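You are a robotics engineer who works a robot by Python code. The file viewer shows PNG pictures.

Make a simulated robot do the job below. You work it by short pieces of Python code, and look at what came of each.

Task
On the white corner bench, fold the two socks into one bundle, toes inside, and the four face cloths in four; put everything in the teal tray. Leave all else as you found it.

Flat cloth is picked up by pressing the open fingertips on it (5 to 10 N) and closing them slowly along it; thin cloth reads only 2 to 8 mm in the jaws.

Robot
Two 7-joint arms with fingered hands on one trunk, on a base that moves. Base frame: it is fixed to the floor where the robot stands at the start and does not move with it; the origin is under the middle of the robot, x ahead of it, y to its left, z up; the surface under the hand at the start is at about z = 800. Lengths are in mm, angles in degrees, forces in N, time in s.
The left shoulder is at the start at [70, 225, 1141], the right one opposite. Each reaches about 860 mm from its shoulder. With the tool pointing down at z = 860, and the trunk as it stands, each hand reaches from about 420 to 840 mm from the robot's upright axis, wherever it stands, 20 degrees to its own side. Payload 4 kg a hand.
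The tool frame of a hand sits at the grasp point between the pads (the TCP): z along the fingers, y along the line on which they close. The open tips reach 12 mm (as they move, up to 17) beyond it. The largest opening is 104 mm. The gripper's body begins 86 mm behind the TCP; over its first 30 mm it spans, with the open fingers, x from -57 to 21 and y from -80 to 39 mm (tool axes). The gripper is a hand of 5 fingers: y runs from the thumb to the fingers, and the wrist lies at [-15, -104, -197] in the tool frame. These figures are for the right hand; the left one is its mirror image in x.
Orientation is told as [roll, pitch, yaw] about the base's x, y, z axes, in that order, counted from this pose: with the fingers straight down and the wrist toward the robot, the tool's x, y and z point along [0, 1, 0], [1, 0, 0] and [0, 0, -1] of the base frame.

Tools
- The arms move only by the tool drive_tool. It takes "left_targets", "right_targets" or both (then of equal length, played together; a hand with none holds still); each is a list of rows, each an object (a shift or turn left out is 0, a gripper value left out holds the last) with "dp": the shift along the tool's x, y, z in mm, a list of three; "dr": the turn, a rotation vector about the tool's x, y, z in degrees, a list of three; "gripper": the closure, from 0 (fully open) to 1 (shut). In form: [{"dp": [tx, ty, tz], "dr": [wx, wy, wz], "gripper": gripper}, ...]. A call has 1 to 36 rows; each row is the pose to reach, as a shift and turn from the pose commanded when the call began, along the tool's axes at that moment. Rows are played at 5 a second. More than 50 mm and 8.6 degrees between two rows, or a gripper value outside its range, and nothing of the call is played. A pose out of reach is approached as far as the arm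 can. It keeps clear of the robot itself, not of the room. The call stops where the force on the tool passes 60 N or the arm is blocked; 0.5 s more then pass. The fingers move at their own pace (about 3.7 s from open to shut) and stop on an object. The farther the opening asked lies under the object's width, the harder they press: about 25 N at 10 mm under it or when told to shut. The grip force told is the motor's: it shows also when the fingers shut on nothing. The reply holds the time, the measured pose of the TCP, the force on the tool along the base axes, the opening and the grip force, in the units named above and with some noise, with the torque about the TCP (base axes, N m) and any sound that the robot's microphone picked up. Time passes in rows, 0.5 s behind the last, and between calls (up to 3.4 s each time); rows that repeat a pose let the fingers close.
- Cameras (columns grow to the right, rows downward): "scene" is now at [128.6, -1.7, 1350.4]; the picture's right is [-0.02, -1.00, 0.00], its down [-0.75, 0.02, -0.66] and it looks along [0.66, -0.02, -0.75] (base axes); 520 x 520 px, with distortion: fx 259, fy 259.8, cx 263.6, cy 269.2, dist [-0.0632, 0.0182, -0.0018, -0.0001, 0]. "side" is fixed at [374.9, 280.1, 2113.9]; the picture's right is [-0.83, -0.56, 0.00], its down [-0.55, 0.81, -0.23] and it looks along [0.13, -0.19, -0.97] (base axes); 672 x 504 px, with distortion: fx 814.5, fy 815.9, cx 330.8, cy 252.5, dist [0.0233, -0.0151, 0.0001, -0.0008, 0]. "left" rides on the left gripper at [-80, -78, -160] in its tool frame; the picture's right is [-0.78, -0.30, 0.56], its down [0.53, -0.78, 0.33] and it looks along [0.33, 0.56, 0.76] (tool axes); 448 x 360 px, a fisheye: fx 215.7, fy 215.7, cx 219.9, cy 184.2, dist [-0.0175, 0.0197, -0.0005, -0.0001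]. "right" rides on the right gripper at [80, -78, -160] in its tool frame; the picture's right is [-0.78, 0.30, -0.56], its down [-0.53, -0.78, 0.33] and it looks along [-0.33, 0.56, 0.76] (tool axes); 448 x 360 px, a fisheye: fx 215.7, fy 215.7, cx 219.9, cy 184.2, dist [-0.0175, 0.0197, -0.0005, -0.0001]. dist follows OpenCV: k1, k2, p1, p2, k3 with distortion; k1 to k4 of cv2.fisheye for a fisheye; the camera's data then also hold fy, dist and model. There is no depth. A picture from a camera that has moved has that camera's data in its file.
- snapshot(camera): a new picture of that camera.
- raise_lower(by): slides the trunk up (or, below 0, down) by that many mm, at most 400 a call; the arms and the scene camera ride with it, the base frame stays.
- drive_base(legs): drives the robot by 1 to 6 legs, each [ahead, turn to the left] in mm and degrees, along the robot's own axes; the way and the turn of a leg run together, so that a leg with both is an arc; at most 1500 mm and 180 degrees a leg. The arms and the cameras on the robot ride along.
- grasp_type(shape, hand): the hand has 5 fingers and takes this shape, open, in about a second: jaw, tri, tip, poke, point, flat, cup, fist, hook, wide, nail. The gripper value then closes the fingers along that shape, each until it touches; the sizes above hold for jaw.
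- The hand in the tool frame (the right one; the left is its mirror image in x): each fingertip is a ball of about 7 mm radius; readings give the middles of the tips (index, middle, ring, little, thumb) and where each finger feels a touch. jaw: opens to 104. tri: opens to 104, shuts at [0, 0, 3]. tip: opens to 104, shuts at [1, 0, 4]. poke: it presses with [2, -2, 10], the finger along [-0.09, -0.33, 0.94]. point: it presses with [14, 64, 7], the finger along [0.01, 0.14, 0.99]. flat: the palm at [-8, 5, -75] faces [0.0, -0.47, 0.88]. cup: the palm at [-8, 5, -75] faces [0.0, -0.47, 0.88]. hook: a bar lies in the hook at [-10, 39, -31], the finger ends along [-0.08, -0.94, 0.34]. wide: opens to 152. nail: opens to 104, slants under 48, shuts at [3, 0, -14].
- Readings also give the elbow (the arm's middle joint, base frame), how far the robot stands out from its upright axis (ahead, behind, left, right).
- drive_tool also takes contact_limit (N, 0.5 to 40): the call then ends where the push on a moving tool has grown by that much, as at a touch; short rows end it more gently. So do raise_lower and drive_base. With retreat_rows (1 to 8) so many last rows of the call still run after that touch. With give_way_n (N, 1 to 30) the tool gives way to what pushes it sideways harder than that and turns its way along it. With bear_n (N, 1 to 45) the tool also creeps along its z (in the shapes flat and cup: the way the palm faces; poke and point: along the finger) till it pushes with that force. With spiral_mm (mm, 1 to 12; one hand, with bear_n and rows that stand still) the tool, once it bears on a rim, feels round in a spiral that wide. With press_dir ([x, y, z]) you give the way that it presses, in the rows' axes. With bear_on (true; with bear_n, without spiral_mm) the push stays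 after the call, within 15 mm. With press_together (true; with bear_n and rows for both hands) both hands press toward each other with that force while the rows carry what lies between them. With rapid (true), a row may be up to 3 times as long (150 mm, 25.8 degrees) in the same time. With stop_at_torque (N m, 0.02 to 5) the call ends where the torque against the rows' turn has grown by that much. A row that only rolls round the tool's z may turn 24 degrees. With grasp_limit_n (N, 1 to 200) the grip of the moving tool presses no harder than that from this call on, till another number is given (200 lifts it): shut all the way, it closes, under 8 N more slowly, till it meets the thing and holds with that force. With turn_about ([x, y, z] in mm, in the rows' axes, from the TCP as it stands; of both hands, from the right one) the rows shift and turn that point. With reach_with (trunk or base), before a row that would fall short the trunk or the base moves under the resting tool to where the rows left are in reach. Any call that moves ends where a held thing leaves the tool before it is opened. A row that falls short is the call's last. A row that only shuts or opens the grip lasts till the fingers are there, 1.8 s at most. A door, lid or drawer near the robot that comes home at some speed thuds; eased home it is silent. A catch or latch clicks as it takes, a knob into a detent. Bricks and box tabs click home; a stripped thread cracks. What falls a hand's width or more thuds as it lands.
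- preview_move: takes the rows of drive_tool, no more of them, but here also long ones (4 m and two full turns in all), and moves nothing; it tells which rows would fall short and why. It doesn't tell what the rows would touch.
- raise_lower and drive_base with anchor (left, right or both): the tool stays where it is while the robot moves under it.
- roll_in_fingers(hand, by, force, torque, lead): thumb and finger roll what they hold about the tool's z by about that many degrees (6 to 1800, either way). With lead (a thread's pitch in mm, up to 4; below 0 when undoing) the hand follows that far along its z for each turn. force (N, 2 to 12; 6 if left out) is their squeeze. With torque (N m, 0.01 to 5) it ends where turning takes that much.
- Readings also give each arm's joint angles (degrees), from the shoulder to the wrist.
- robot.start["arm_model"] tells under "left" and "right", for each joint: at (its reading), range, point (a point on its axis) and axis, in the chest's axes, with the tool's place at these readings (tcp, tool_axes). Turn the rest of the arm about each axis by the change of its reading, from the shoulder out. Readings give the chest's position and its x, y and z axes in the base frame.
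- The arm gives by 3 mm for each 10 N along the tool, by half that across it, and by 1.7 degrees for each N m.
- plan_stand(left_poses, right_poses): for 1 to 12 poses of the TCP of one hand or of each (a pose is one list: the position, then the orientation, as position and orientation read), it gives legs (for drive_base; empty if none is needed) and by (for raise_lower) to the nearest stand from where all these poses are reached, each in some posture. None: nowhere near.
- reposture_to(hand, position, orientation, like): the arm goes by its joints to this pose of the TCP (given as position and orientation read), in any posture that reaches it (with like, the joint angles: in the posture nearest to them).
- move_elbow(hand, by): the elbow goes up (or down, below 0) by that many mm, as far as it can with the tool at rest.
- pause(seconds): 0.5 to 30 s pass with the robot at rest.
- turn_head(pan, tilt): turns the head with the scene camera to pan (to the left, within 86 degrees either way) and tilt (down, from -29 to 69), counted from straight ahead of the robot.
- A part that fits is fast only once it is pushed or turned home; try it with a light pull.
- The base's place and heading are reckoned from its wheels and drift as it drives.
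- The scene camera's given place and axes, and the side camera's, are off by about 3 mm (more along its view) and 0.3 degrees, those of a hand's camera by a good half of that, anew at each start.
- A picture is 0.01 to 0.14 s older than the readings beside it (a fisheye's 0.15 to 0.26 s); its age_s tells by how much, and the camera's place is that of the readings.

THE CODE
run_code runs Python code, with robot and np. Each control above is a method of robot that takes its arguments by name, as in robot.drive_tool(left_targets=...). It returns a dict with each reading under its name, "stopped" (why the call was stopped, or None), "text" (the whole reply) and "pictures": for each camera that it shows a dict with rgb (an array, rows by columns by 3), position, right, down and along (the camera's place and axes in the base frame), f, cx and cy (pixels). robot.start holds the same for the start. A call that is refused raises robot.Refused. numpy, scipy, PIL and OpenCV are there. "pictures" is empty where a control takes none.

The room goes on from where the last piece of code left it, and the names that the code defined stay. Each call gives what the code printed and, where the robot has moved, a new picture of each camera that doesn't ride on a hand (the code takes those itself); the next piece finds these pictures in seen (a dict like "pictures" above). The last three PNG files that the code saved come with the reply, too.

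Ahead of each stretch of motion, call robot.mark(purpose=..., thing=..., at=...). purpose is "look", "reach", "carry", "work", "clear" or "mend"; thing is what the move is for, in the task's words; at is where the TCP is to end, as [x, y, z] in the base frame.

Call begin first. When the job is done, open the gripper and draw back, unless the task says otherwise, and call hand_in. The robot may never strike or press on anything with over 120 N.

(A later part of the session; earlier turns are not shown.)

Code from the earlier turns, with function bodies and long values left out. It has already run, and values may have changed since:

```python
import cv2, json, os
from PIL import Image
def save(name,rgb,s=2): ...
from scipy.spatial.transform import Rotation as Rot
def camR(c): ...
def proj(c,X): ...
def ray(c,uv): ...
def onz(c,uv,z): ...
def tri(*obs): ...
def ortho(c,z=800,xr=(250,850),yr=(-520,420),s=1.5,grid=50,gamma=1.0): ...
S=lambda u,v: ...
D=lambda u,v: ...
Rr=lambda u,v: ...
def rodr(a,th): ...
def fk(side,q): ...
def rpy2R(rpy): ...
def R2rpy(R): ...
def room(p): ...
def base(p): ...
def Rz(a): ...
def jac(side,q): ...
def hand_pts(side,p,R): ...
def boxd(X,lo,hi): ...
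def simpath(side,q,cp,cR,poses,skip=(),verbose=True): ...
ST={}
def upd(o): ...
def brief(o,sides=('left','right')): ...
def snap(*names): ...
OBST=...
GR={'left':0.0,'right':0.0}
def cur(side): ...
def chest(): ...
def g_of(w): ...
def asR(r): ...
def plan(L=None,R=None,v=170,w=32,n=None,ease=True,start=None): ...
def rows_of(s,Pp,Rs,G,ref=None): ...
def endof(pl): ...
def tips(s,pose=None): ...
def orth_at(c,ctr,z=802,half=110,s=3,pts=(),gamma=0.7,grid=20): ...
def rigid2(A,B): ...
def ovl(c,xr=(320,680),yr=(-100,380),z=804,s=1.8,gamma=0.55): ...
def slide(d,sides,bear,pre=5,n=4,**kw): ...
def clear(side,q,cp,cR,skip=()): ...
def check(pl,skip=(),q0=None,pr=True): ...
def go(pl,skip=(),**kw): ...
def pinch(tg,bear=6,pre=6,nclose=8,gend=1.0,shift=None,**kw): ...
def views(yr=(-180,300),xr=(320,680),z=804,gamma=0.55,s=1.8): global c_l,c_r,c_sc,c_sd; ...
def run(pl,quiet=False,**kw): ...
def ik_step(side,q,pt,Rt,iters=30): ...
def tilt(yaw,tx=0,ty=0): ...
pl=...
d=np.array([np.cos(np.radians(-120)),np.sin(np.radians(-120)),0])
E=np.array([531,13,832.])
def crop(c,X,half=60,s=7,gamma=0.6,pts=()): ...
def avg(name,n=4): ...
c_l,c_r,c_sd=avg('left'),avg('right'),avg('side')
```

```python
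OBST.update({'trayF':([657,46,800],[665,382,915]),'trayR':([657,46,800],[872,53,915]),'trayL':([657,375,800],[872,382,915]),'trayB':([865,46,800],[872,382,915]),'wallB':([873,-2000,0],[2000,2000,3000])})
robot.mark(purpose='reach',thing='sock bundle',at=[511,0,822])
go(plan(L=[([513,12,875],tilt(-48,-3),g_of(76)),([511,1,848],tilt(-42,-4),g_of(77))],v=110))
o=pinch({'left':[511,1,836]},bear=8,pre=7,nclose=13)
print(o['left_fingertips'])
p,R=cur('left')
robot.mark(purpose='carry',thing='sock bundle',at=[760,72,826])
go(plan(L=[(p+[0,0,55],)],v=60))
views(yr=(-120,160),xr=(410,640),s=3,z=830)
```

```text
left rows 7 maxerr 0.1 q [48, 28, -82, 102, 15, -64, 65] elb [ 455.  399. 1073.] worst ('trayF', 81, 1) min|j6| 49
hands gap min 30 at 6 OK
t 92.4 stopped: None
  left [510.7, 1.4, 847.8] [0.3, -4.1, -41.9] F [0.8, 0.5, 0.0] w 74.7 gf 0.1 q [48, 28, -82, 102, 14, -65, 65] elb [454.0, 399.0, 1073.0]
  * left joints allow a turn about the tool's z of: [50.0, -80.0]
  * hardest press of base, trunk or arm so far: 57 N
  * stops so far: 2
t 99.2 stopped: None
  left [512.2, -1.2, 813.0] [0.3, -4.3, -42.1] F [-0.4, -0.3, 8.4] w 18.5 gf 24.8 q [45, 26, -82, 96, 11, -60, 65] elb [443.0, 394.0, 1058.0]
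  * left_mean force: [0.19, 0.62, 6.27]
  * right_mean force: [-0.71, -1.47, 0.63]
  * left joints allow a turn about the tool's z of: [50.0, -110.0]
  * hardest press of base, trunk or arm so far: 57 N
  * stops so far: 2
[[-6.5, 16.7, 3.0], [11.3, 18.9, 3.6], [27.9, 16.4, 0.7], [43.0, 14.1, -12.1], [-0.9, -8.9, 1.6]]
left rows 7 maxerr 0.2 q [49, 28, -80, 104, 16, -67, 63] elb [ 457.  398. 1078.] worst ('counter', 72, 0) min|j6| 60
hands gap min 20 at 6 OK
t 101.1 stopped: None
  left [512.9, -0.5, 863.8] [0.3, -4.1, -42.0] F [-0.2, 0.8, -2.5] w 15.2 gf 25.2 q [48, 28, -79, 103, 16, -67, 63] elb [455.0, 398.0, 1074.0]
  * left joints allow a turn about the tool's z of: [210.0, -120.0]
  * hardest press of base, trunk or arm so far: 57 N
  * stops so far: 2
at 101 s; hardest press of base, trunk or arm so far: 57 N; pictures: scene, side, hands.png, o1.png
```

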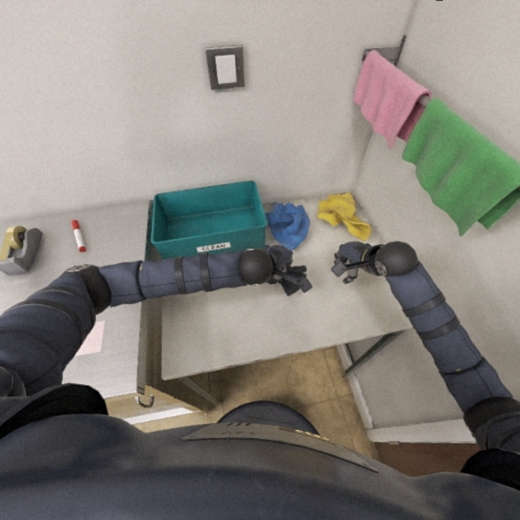

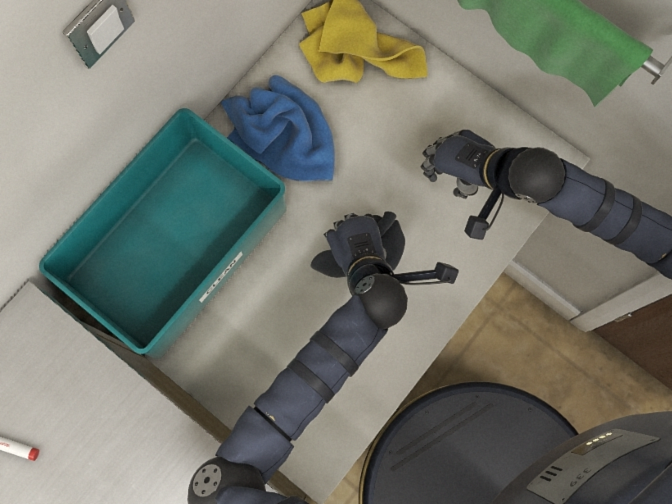

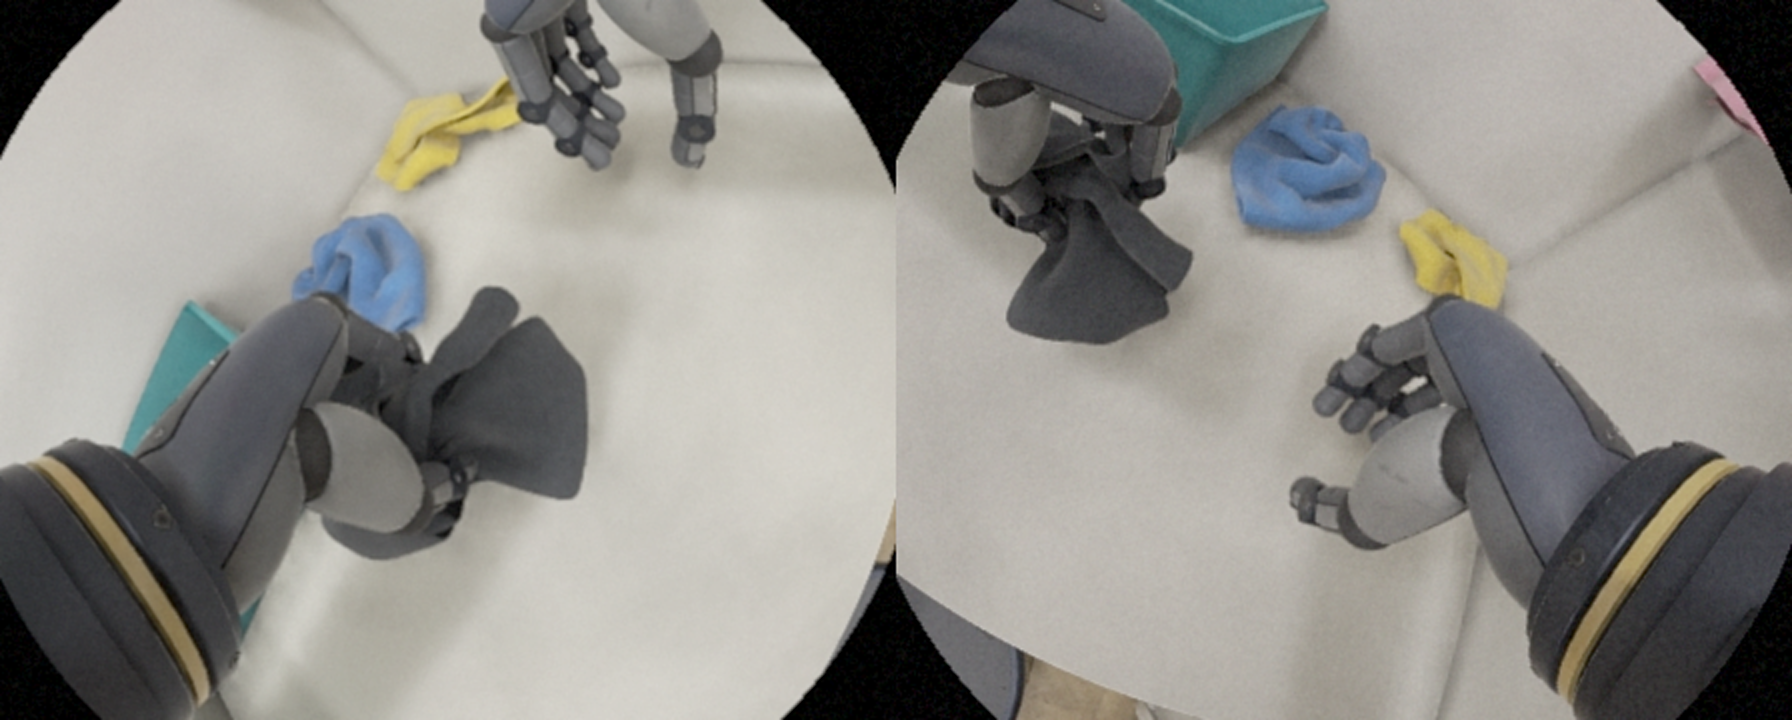

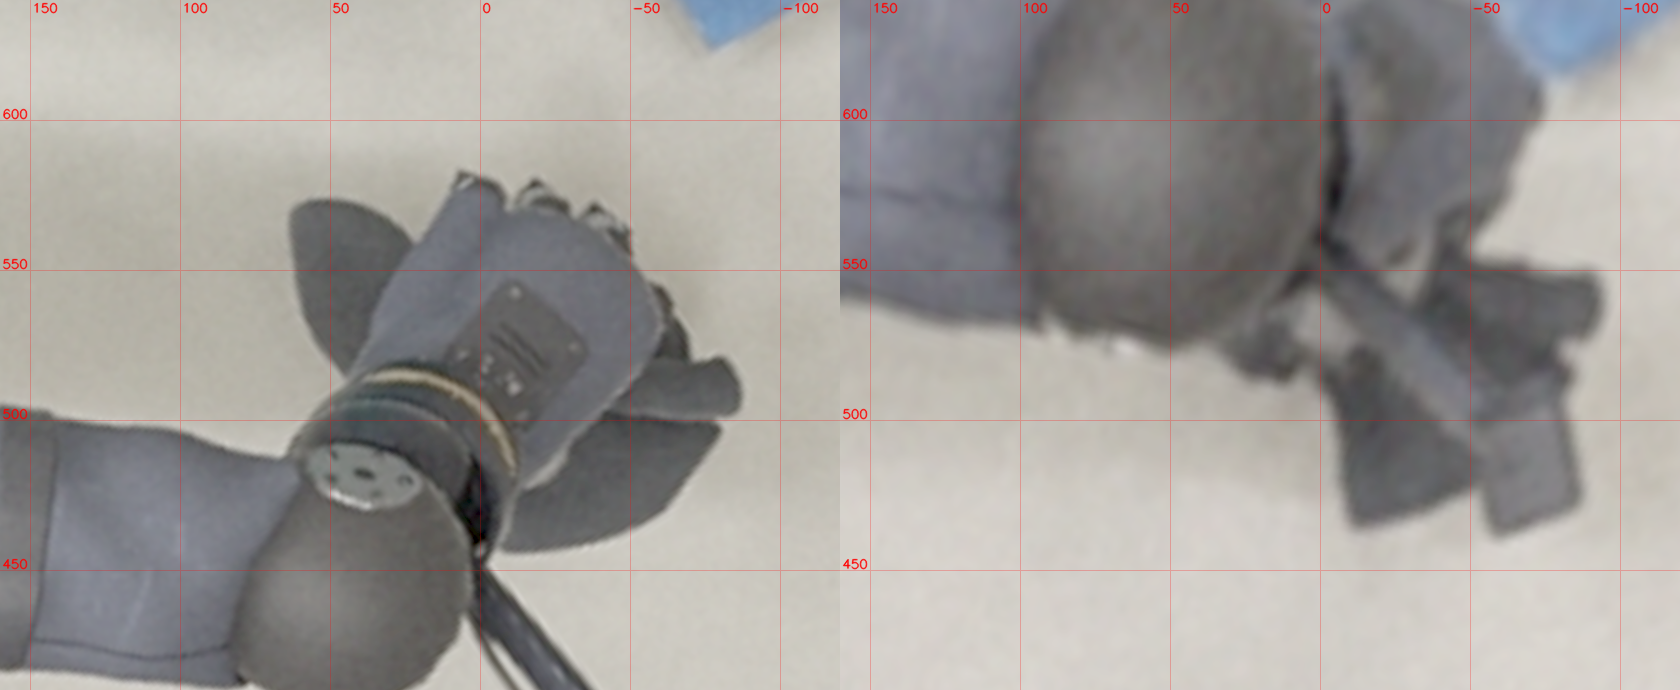

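```python
def release_pressed(sides,wend,bear=4,pre=5,nopen=10,shift=None):
    pl={}
    for s in sides:
        p,R=cur(s); N=pre+nopen+1; f=np.r_[np.zeros(pre),np.linspace(0,1,nopen+1)[1:],1]
        g0=min(GR[s],g_of(ST[s+'_grip_width'])+0.05); G=np.where(f>0,g0+(g_of(wend)-g0)*f,GR[s])
        sh=np.array((shift or {}).get(s,[0,0,0]),float)
        pl[s]=(p+np.outer(f,sh),[R]*N,G)
    return run(pl,bear_n=bear)
go(plan(L=[([545,20,945],tilt(-46,-4)),([640,60,985],tilt(-52,-4)),([750,82,960],tilt(-59,-3)),([760,82,880],tilt(-60,-3)),([760,82,828],)],v=150))
robot.mark(purpose='clear',thing='sock bundle',at=[760,82,816])
o=release_pressed(['left'],72,bear=4,pre=6,nopen=12)
views(yr=(-40,240),xr=(650,880),s=3,z=812)
```

```text
left rows 17 maxerr 0.2 q [58, 25, -69, 45, 85, -37, -30] elb [ 484.  372. 1115.] worst ('trayF', 35, 16) min|j6| 37
hands gap min 21 at 0 OK
t 107.1 stopped: None
  left [759.7, 82.5, 826.8] [-0.2, -3.0, -59.9] F [0.6, 0.4, -0.2] w 14.4 gf 24.8 q [57, 25, -67, 44, 84, -37, -30] elb [482.0, 372.0, 1112.0]
  * left joints allow a turn about the tool's z of: [20.0, 0.0]
  * hardest press of base, trunk or arm so far: 57 N
  * stops so far: 2
t 112.0 stopped: None
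  left [759.8, 82.1, 820.2] [-0.2, -2.8, -59.9] F [0.4, 0.6, 5.2] w 77.3 gf 9.2 q [57, 24, -67, 42, 84, -37, -32] elb [481.0, 365.0, 1110.0]
  * left_mean force: [0.89, 0.0, 2.95]
  * right_mean force: [-1.63, -1.79, 0.56]
  * left joints allow a turn about the tool's z of: [20.0, 0.0]
  * hardest press of base, trunk or arm so far: 57 N
  * stops so far: 2
at 112 s; hardest press of base, trunk or arm so far: 57 N; pictures: scene, side, hands.png, o1.png
```

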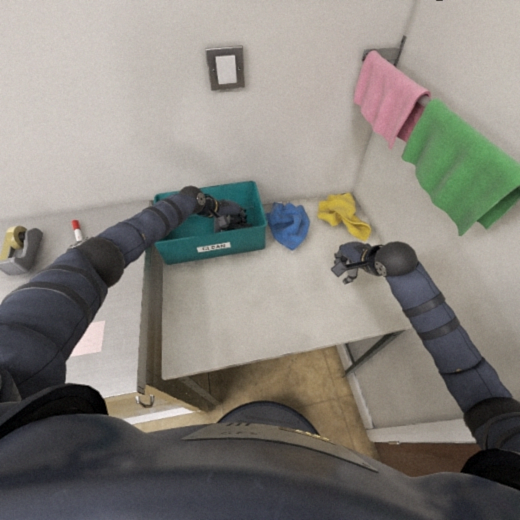

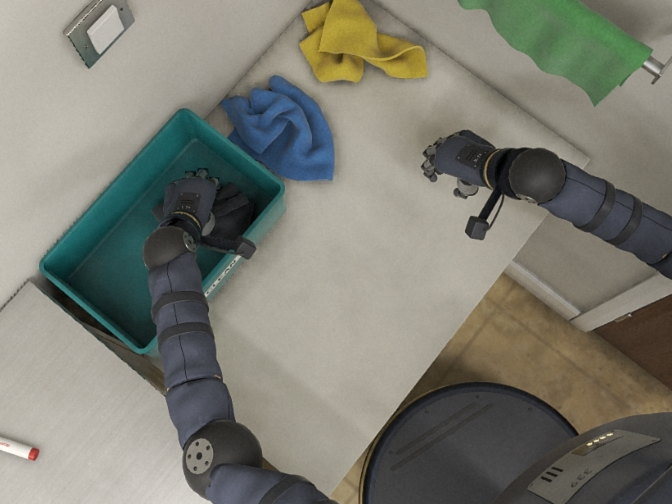

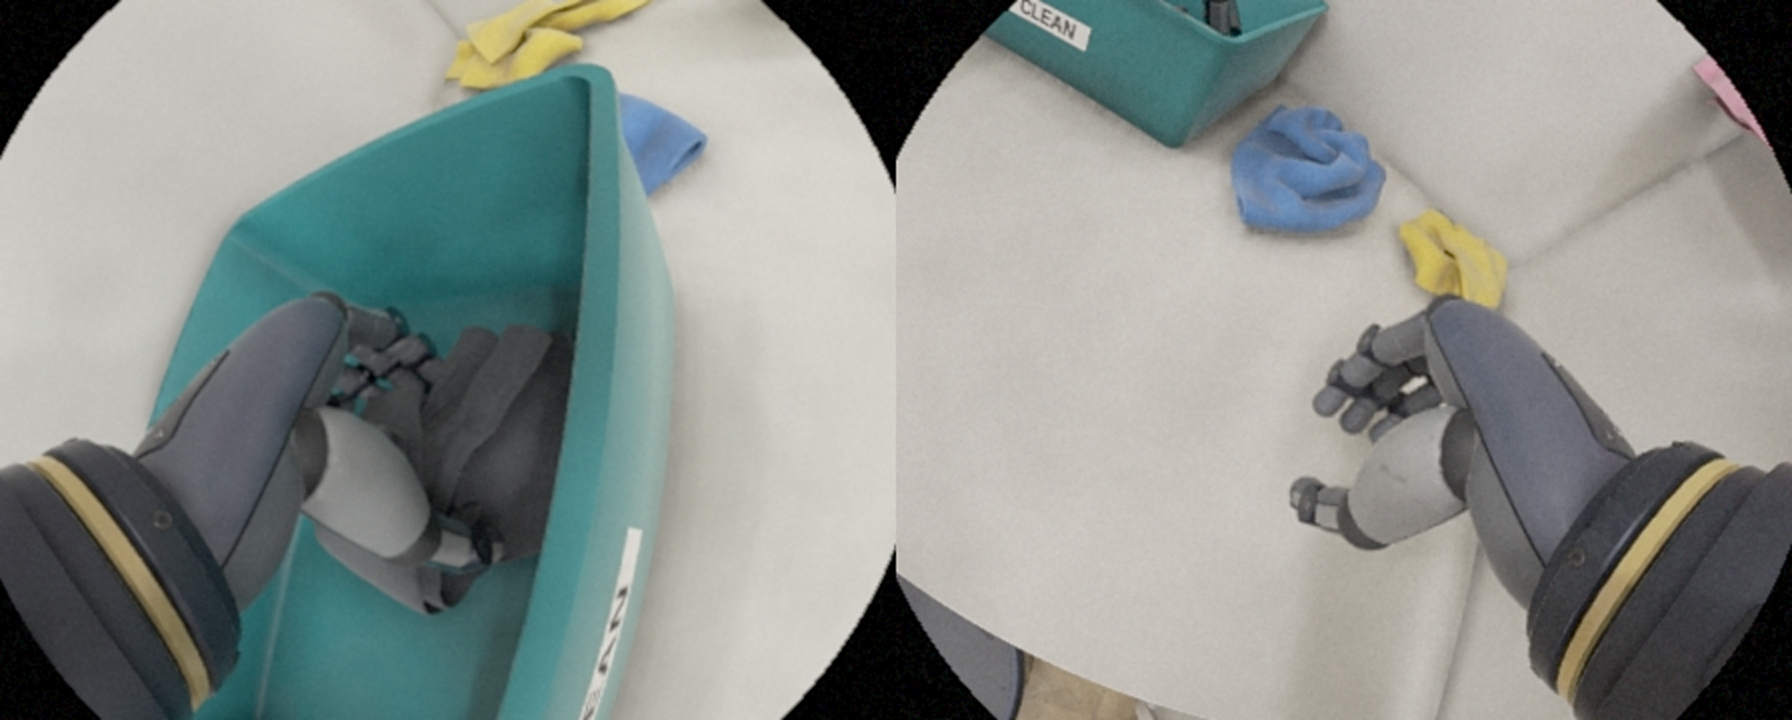

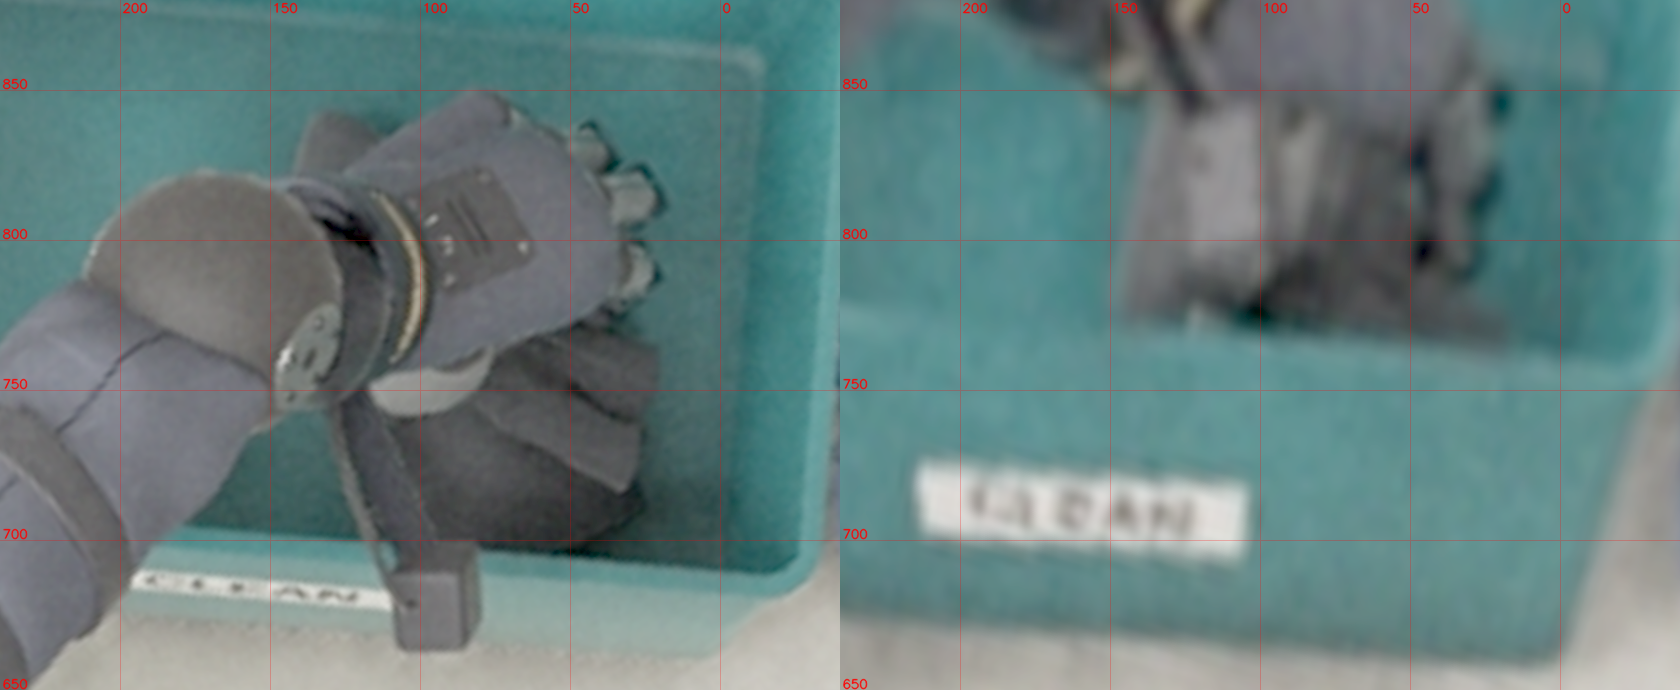

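```python
p,R=cur('left')
robot.mark(purpose='clear',thing='sock bundle',at=[640,150,1010])
go(plan(L=[(p+[0,0,35],),([755,88,950],tilt(-56,-1)),([640,150,1010],-45,g_of(50))],v=150))
c_l,c_r,c_sd,c_sc=avg('left'),avg('right'),avg('side'),avg('scene')
Image.fromarray(np.hstack([crop(c_l,[760,80,812],half=55,s=7,gamma=0.55),crop(c_sd,[760,80,812],half=55,s=7,gamma=0.55)])).save('a.png')
B=[735,-120,815];Y=[730,-310,815]
Image.fromarray(np.vstack([np.hstack([crop(c_sd,X,half=80,s=3.75,gamma=0.7),crop(c_l,X,half=50,s=6,gamma=0.8),crop(c_r,X,half=50,s=6,gamma=0.8)]) for X in (B,Y)])).save('b.png')
```

```text
left rows 11 maxerr 0.1 q [66, 55, -71, 107, 57, -61, 34] elb [ 472.  527. 1198.] worst ('trayF', 36, 0) min|j6| 38
hands gap min 234 at 10 OK
t 115.0 stopped: None
  left [638.7, 150.1, 1007.3] [0.0, -0.2, -45.0] F [0.2, 0.2, -1.6] w 47.4 gf 0.0 q [65, 55, -70, 108, 57, -61, 34] elb [471.0, 528.0, 1192.0]
  * left joints allow a turn about the tool's z of: [180.0, -150.0]
  * hardest press of base, trunk or arm so far: 57 N
  * stops so far: 2
at 115 s; hardest press of base, trunk or arm so far: 57 N; pictures: scene, side, a.png, b.png
```

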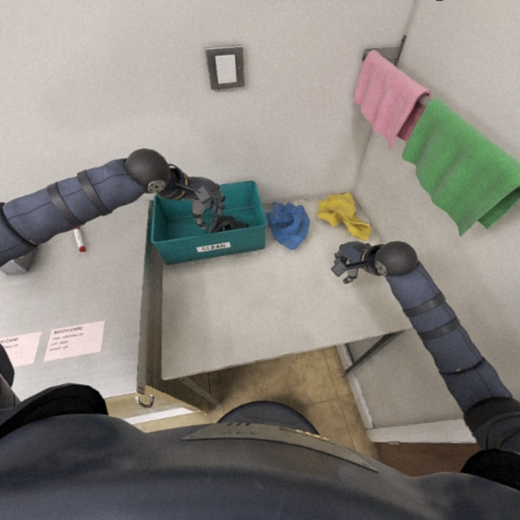

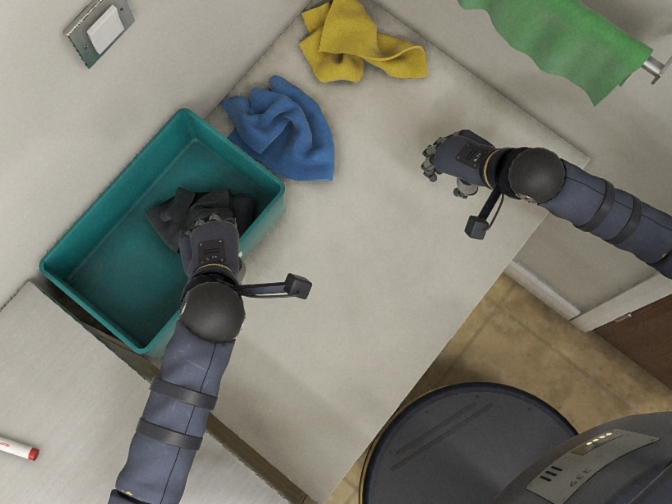

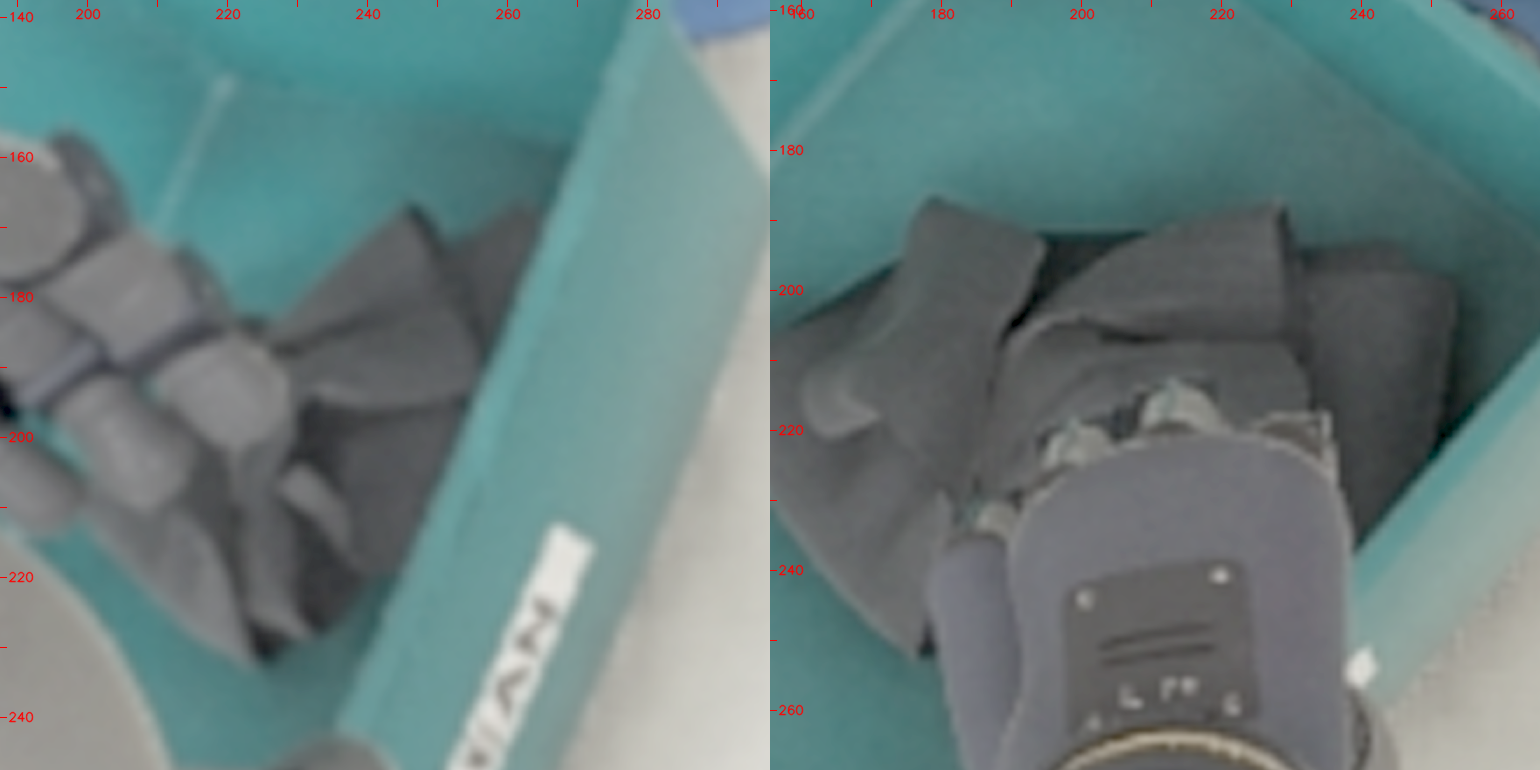

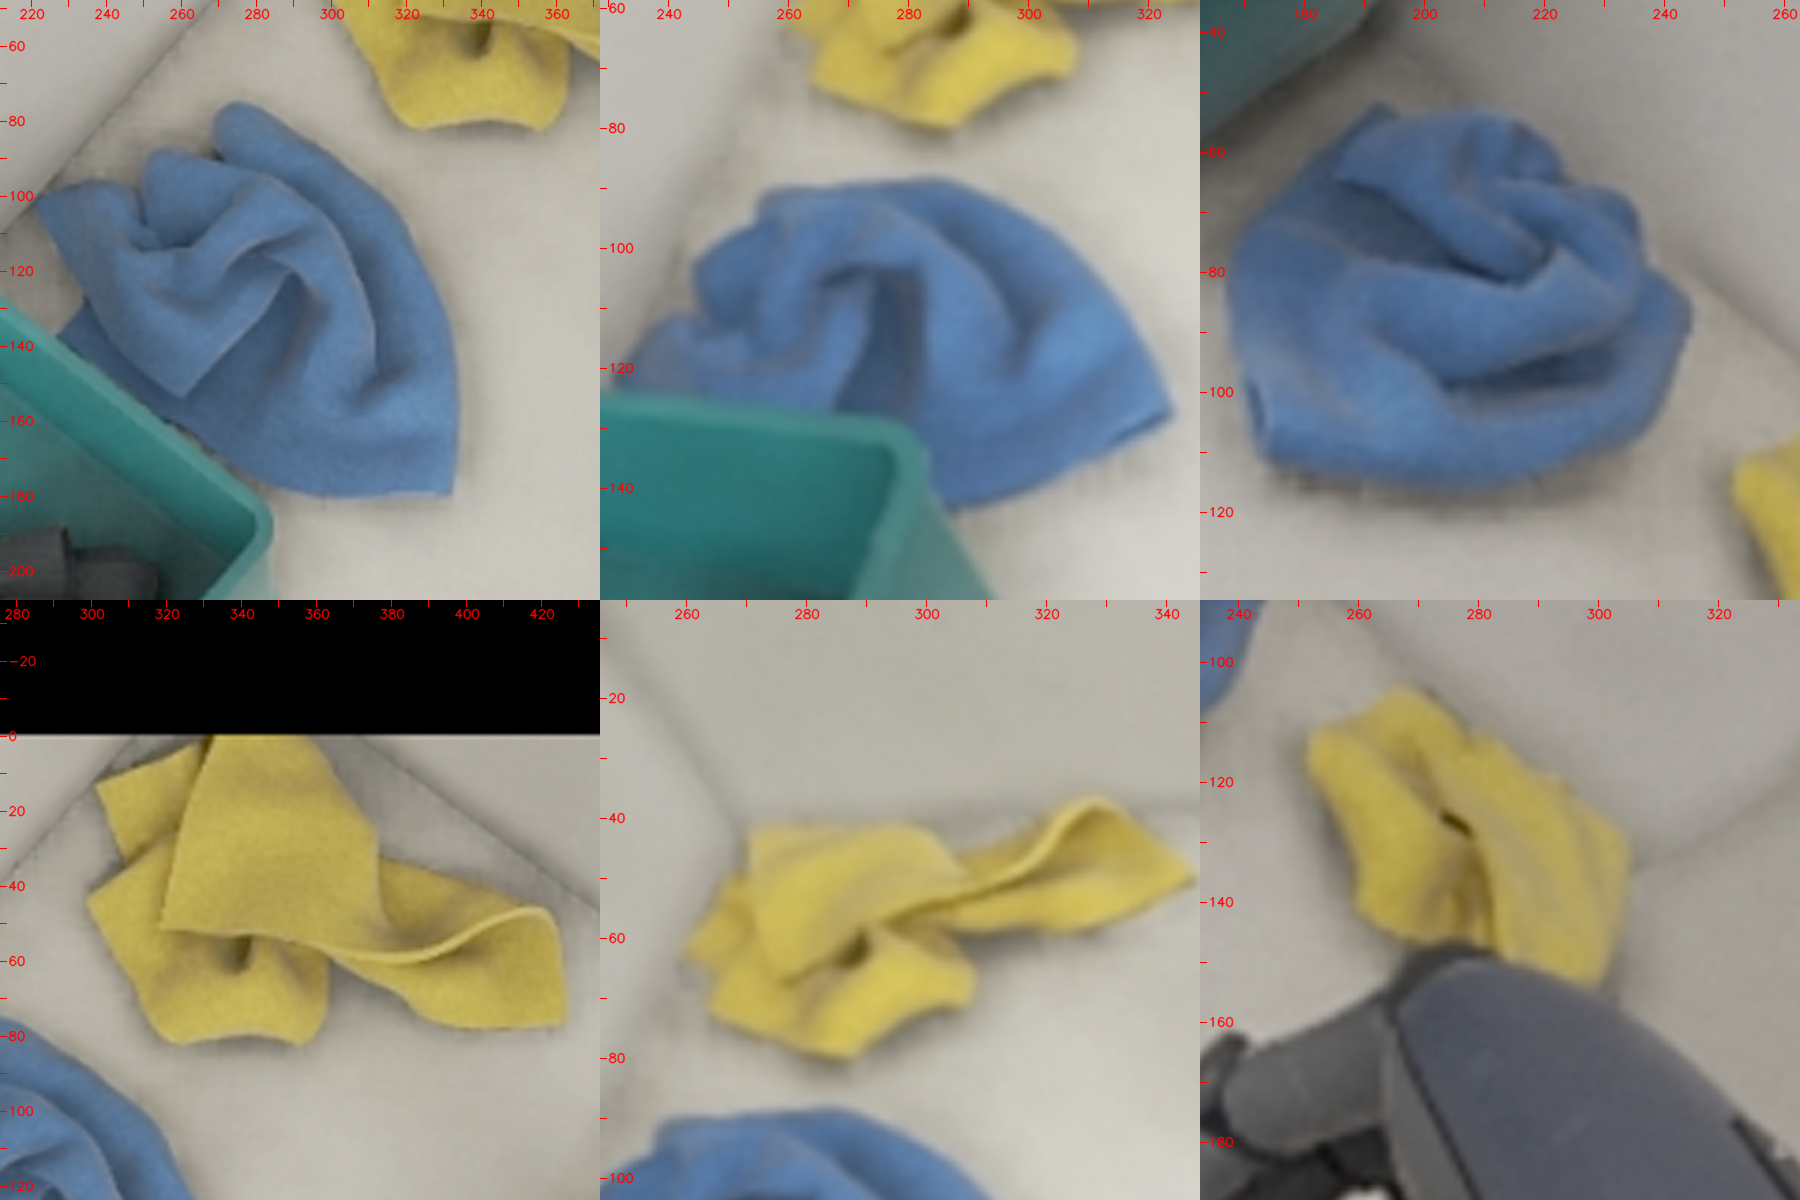

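```python
print('blue top corner',tri((c_sd,(261,153.5)),(c_r,(185.5,64))))
print('blue near pt',tri((c_sd,(332,180)),(c_r,(174.5,111.5)),(c_l,(324,127.5))))
print('blue edge inner',tri((c_sd,(289,121)),(c_r,(218,80)),(c_l,(273,104))))
print('yellow top corner',tri((c_sd,(319,51)),(c_l,(276.5,67.5))))
print('yellow near corner',tri((c_sd,(426.5,76)),(c_l,(345,50.5))))
Image.fromarray(np.hstack([crop(c_sc,[700,-200,815],half=60,s=7,gamma=0.9),crop(c_sc,[560,-290,1200],half=105,s=4,gamma=0.9)])).save('a.png')
Image.fromarray(np.hstack([ortho(c_sd,z=z,xr=(570,890),yr=(-400,0),s=2.2,grid=25) for z in (805,835)])).save('o1.png')
save('hands.png',np.hstack([c_l['rgb'],c_r['rgb']]),2)
```

```text
blue top corner (array([752.8, -53.9, 808.5]), [0.3, 0.3])
blue near pt (array([629.2, -84.9, 803.5]), [0.8, 0.5, 0.5])
blue edge inner (array([ 743.6, -123.1,  826.7]), [0.9, 1.0, 1.3])
yellow top corner (array([ 777.1, -263.7,  813.3]), [0.2, 0.2])
yellow near corner (array([ 600.4, -337.5,  795.8]), [0.6, 0.4])
at 115 s; hardest press of base, trunk or arm so far: 57 N; pictures: a.png, o1.png, hands.png
```

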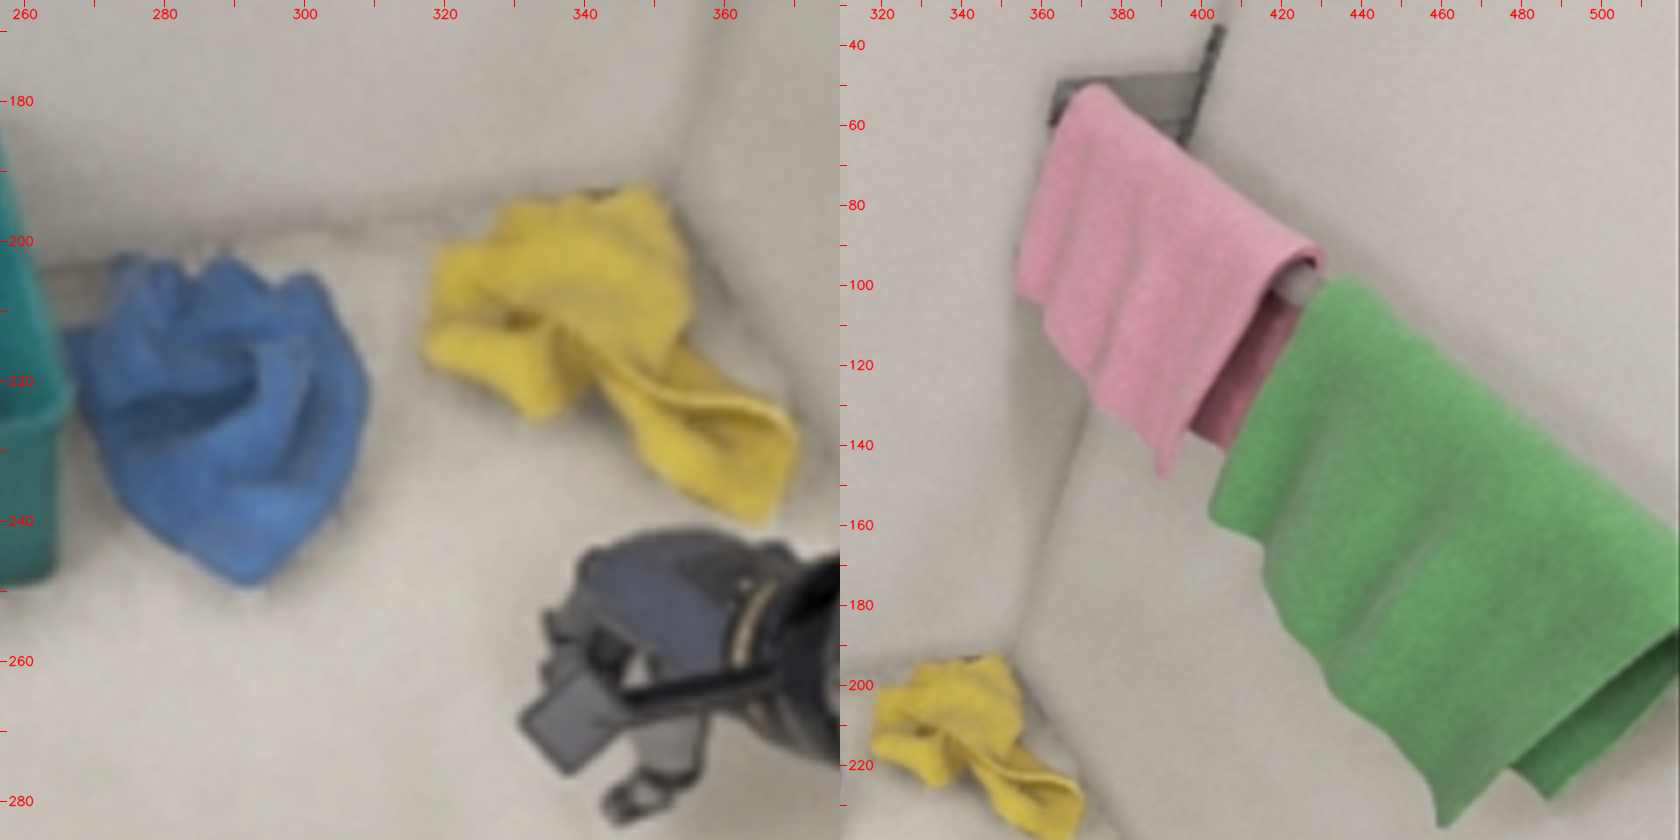

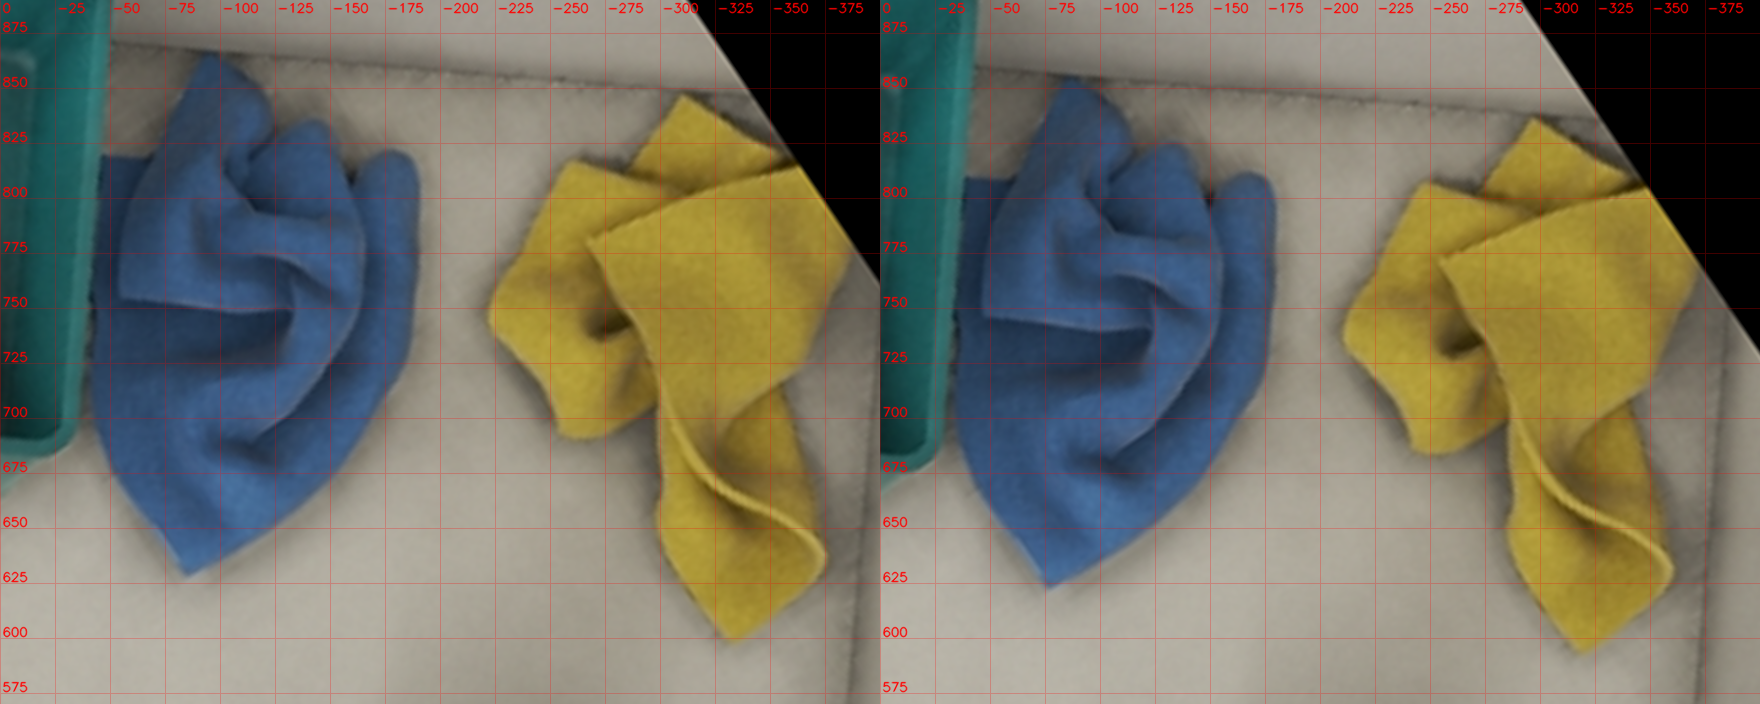

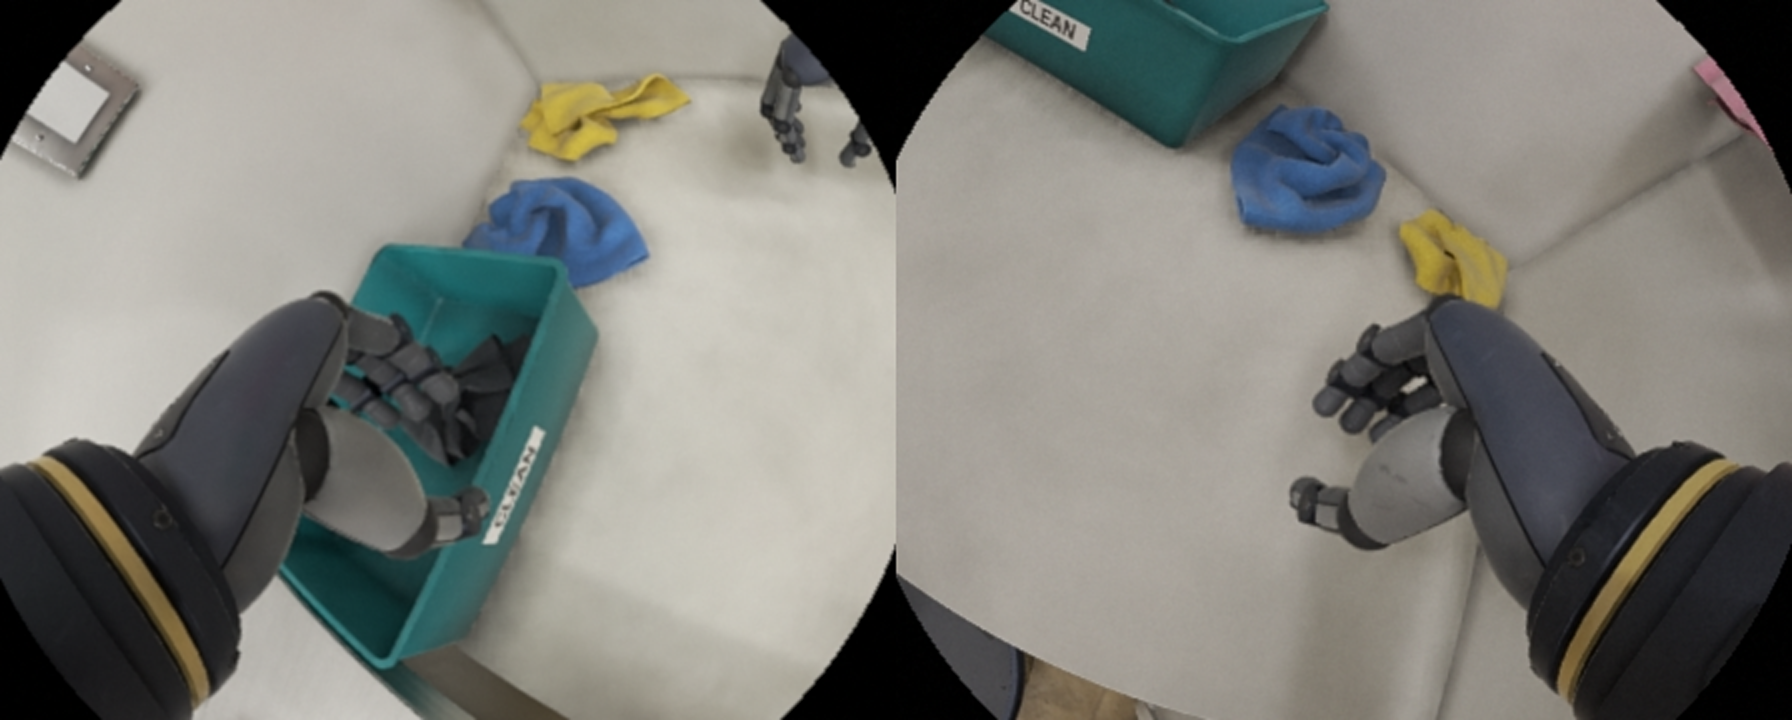

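```python
def azel(az,el=0): az,el=np.radians([az,el]); return np.array([np.cos(az)*np.cos(el),np.sin(az)*np.cos(el),np.sin(el)])
def Rzy(z,y):
    z=np.array(z,float);z/=np.linalg.norm(z);y=np.array(y,float);y=y-z*(y@z);y/=np.linalg.norm(y);return np.array([np.cross(y,z),y,z]).T
def shake(side,az,el):
    """fingers point to az/el, pinch axis level, index side up, thumb towards the body's middle"""
    return Rzy(azel(az,el),azel(az-90 if side=='right' else az+90))
Image.fromarray(np.hstack([crop(c_sd,[335,-264,1140],half=50,s=7,gamma=0.9),crop(c_sc,[335,-264,1140],half=50,s=7,gamma=0.9)])).save('a.png')
gc,e=tri((c_sd,(595.5,105.5)),(c_sc,(460,235.5)));print(gc,e,room(gc))
Rg=shake('right',-12,30); G=gc+base([14,0,14]); pre=G-Rg[:,2]*55
pl=plan(R=[([400,-150,960],shake('right',10,-35)),([335,-215,1060],shake('right',-8,20)),(pre,Rg,g_of(30))],v=160,w=38)
q=check(pl,skip=('green',)); check(pl)
pl2=plan(R=[(G,),([380,-190,1170],shake('right',10,15)),([430,-90,1215],shake('right',35,-10)),([470,10,1225],shake('right',60,-30))],start=endof(pl)); check(pl2,q0=q,skip=('green',))
```

```text
[ 341.1 -266.  1137.1] [0.9, 0.7] [ 361.74865594 -237.1563196  1137.1       ]
right rows 24 maxerr 88.9 q [-17, 8, -1, 140, -72, -34, 172] elb [-77. -55. 954.] worst ('brk', 17, 23) min|j6| 30
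hands gap min 233 at 0 NOT OK
right rows 24 maxerr 88.9 q [-17, 8, -1, 140, -72, -34, 172] elb [-77. -55. 954.] worst ('green', -10, 21) min|j6| 30
hands gap min 233 at 0 NOT OK
right rows 18 maxerr 80.4 q [45, 23, -31, 134, 41, -83, 94] elb [ 172. -248. 1069.] worst ('wallR', 15, 14) min|j6| 26
hands gap min 125 at 17 NOT OK
at 115 s; hardest press of base, trunk or arm so far: 57 N; pictures: a.png
```

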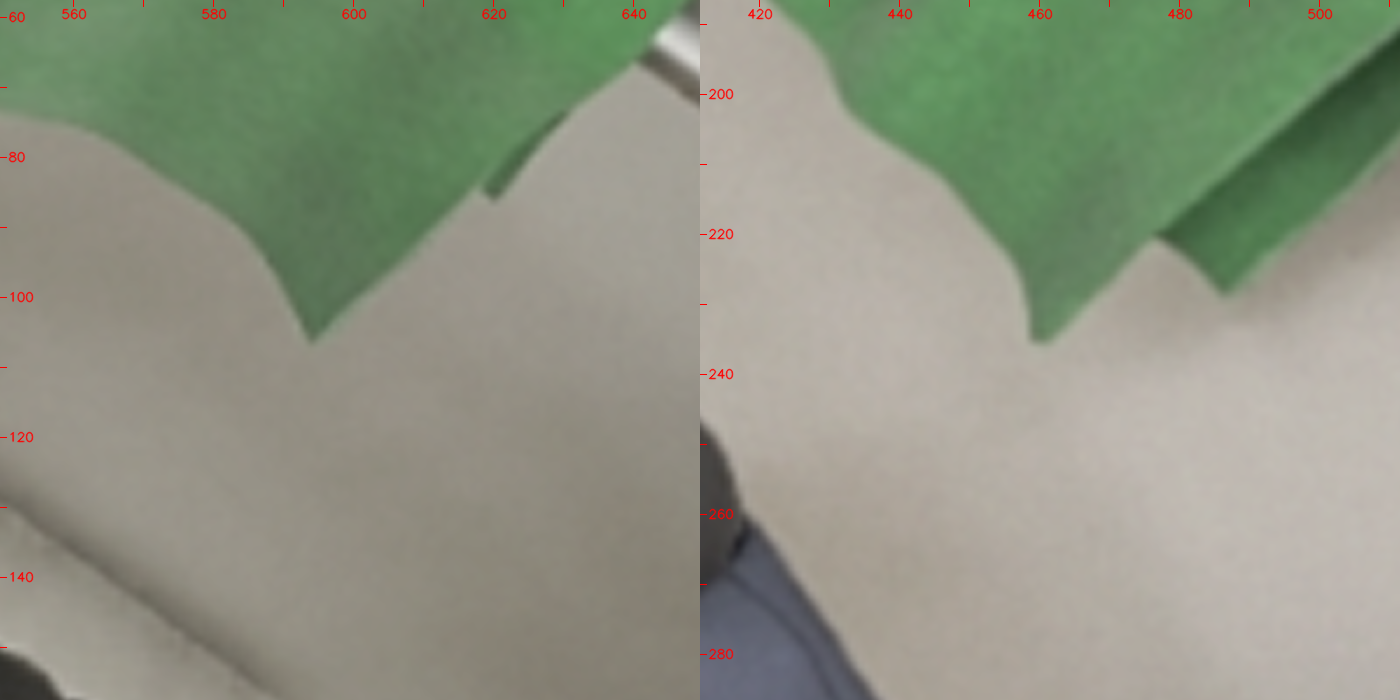

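```python
gc=np.array([340,-266,1138.])
for az in (-25,-10,5):
  for el in (-15,0,15):
    for roll in (0,15):
        Rg=shake('right',az,el)@Rot.from_rotvec([0,0,-roll],degrees=True).as_matrix(); G=gc+base([14,0,16]); pre=G-Rg[:,2]*45
        pl=plan(R=[([400,-170,980],shake('right',az+10,-45)@Rot.from_rotvec([0,0,-30],degrees=True).as_matrix()),(pre+[15,15,-50],shake('right',az,el-10)@Rot.from_rotvec([0,0,-roll],degrees=True).as_matrix()),(pre,Rg,g_of(30)),(G,)],v=160,w=38)
        print(az,el,roll,end=' '); 
        import io,contextlib
        f=io.StringIO()
        with contextlib.redirect_stdout(f): check(pl,skip=('green',))
        print(f.getvalue().split('\n')[0], Rg[:,1].round(2))
```

```text
-25 -15 0 right rows 21 maxerr 44.0 q [16, 34, -32, 144, -39, -108, 135] elb [  24. -244. 1010.] worst ('wallR', 11, 20) min|j6| 62 [-0.42 -0.91  0.  ]
-25 -15 15 right rows 21 maxerr 42.9 q [-1, 17, -18, 144, -52, -80, 111] elb [ -13. -131.  955.] worst ('brk', 38, 20) min|j6| 62 [-0.35 -0.9   0.25]
-25 0 0 right rows 22 maxerr 19.1 q [-6, 10, -16, 141, -60, -69, 135] elb [-25. -85. 947.] worst ('wallR', 39, 0) min|j6| 62 [-0.42 -0.91  0.  ]
-25 0 15 right rows 21 maxerr 5.5 q [-11, 9, -13, 138, -69, -58, 131] elb [-47. -73. 949.] worst ('wallR', 39, 0) min|j6| 58 [-0.41 -0.88  0.26]
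-25 15 0 right rows 24 maxerr 0.2 q [-11, 9, -15, 133, -78, -57, 160] elb [-47. -69. 948.] worst ('wallR', 39, 0) min|j6| 57 [-0.42 -0.91 -0.  ]
-25 15 15 right rows 23 maxerr 0.2 q [-12, 11, -14, 129, -91, -54, 161] elb [-57. -77. 951.] worst ('wallR', 39, 0) min|j6| 54 [-0.47 -0.85  0.25]
-10 -15 0 right rows 20 maxerr 69.8 q [-1, 8, -1, 144, -24, -71, 103] elb [  5. -92. 946.] worst ('wallR', 36, 17) min|j6| 54 [-0.17 -0.98  0.  ]
-10 -15 15 right rows 20 maxerr 61.7 q [-8, 8, 2, 144, -25, -55, 94] elb [-33. -76. 947.] worst ('wallR', 31, 17) min|j6| 51 [-0.1  -0.96  0.25]
-10 0 0 right rows 21 maxerr 39.4 q [-13, 8, -1, 144, -34, -50, 122] elb [-58. -64. 950.] worst ('wallR', 38, 0) min|j6| 43 [-0.17 -0.98  0.  ]
-10 0 15 right rows 20 maxerr 20.2 q [-17, 9, 0, 142, -44, -37, 121] elb [-80. -60. 955.] worst ('wallR', 39, 0) min|j6| 32 [-0.17 -0.95  0.26]
-10 15 0 right rows 22 maxerr 0.2 q [-18, 9, -3, 137, -60, -36, 156] elb [-83. -60. 956.] worst ('wallR', 38, 0) min|j6| 31 [-0.17 -0.98 -0.  ]
-10 15 15 right rows 21 maxerr 5.4 q [-18, 8, -1, 132, -83, -29, 166] elb [-84. -52. 956.] worst ('wallR', 38, 0) min|j6| 27 [-0.23 -0.94  0.25]
5 -15 0 right rows 18 maxerr 51.4 q [-3, 8, 17, 144, 10, -65, 83] elb [ -9. -92. 947.] worst ('wallR', 3, 15) min|j6| 47 [ 0.09 -1.   -0.  ]
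5 -15 15 right rows 18 maxerr 38.4 q [-10, 8, 18, 144, 14, -49, 70] elb [-44. -77. 949.] worst ('wallR', 10, 14) min|j6| 46 [ 0.15 -0.96  0.25]
5 0 0 right rows 19 maxerr 22.5 q [-15, 8, 15, 144, 7, -40, 96] elb [-71. -64. 953.] worst ('wallR', 26, 15) min|j6| 35 [ 0.09 -1.    0.  ]
5 0 15 right rows 18 maxerr 1.7 q [-18, 8, 15, 140, 7, -25, 84] elb [-86. -57. 957.] worst ('wallR', 35, 15) min|j6| 21 [ 0.08 -0.96  0.26]
5 15 0 right rows 21 maxerr 0.2 q [-20, 8, 11, 137, -11, -18, 121] elb [-94. -53. 959.] worst ('wallR', 37, 0) min|j6| 12 [ 0.09 -1.    0.  ]
5 15 15 right rows 20 maxerr 7.9 q [-20, 12, 8, 132, -71, -11, 169] elb [-105.  -71.  964.] worst ('wallR', 34, 17) min|j6| 3 [ 0.02 -0.97  0.25]
at 115 s; hardest press of base, trunk or arm so far: 57 N; pictures: none, as the robot has not moved
```

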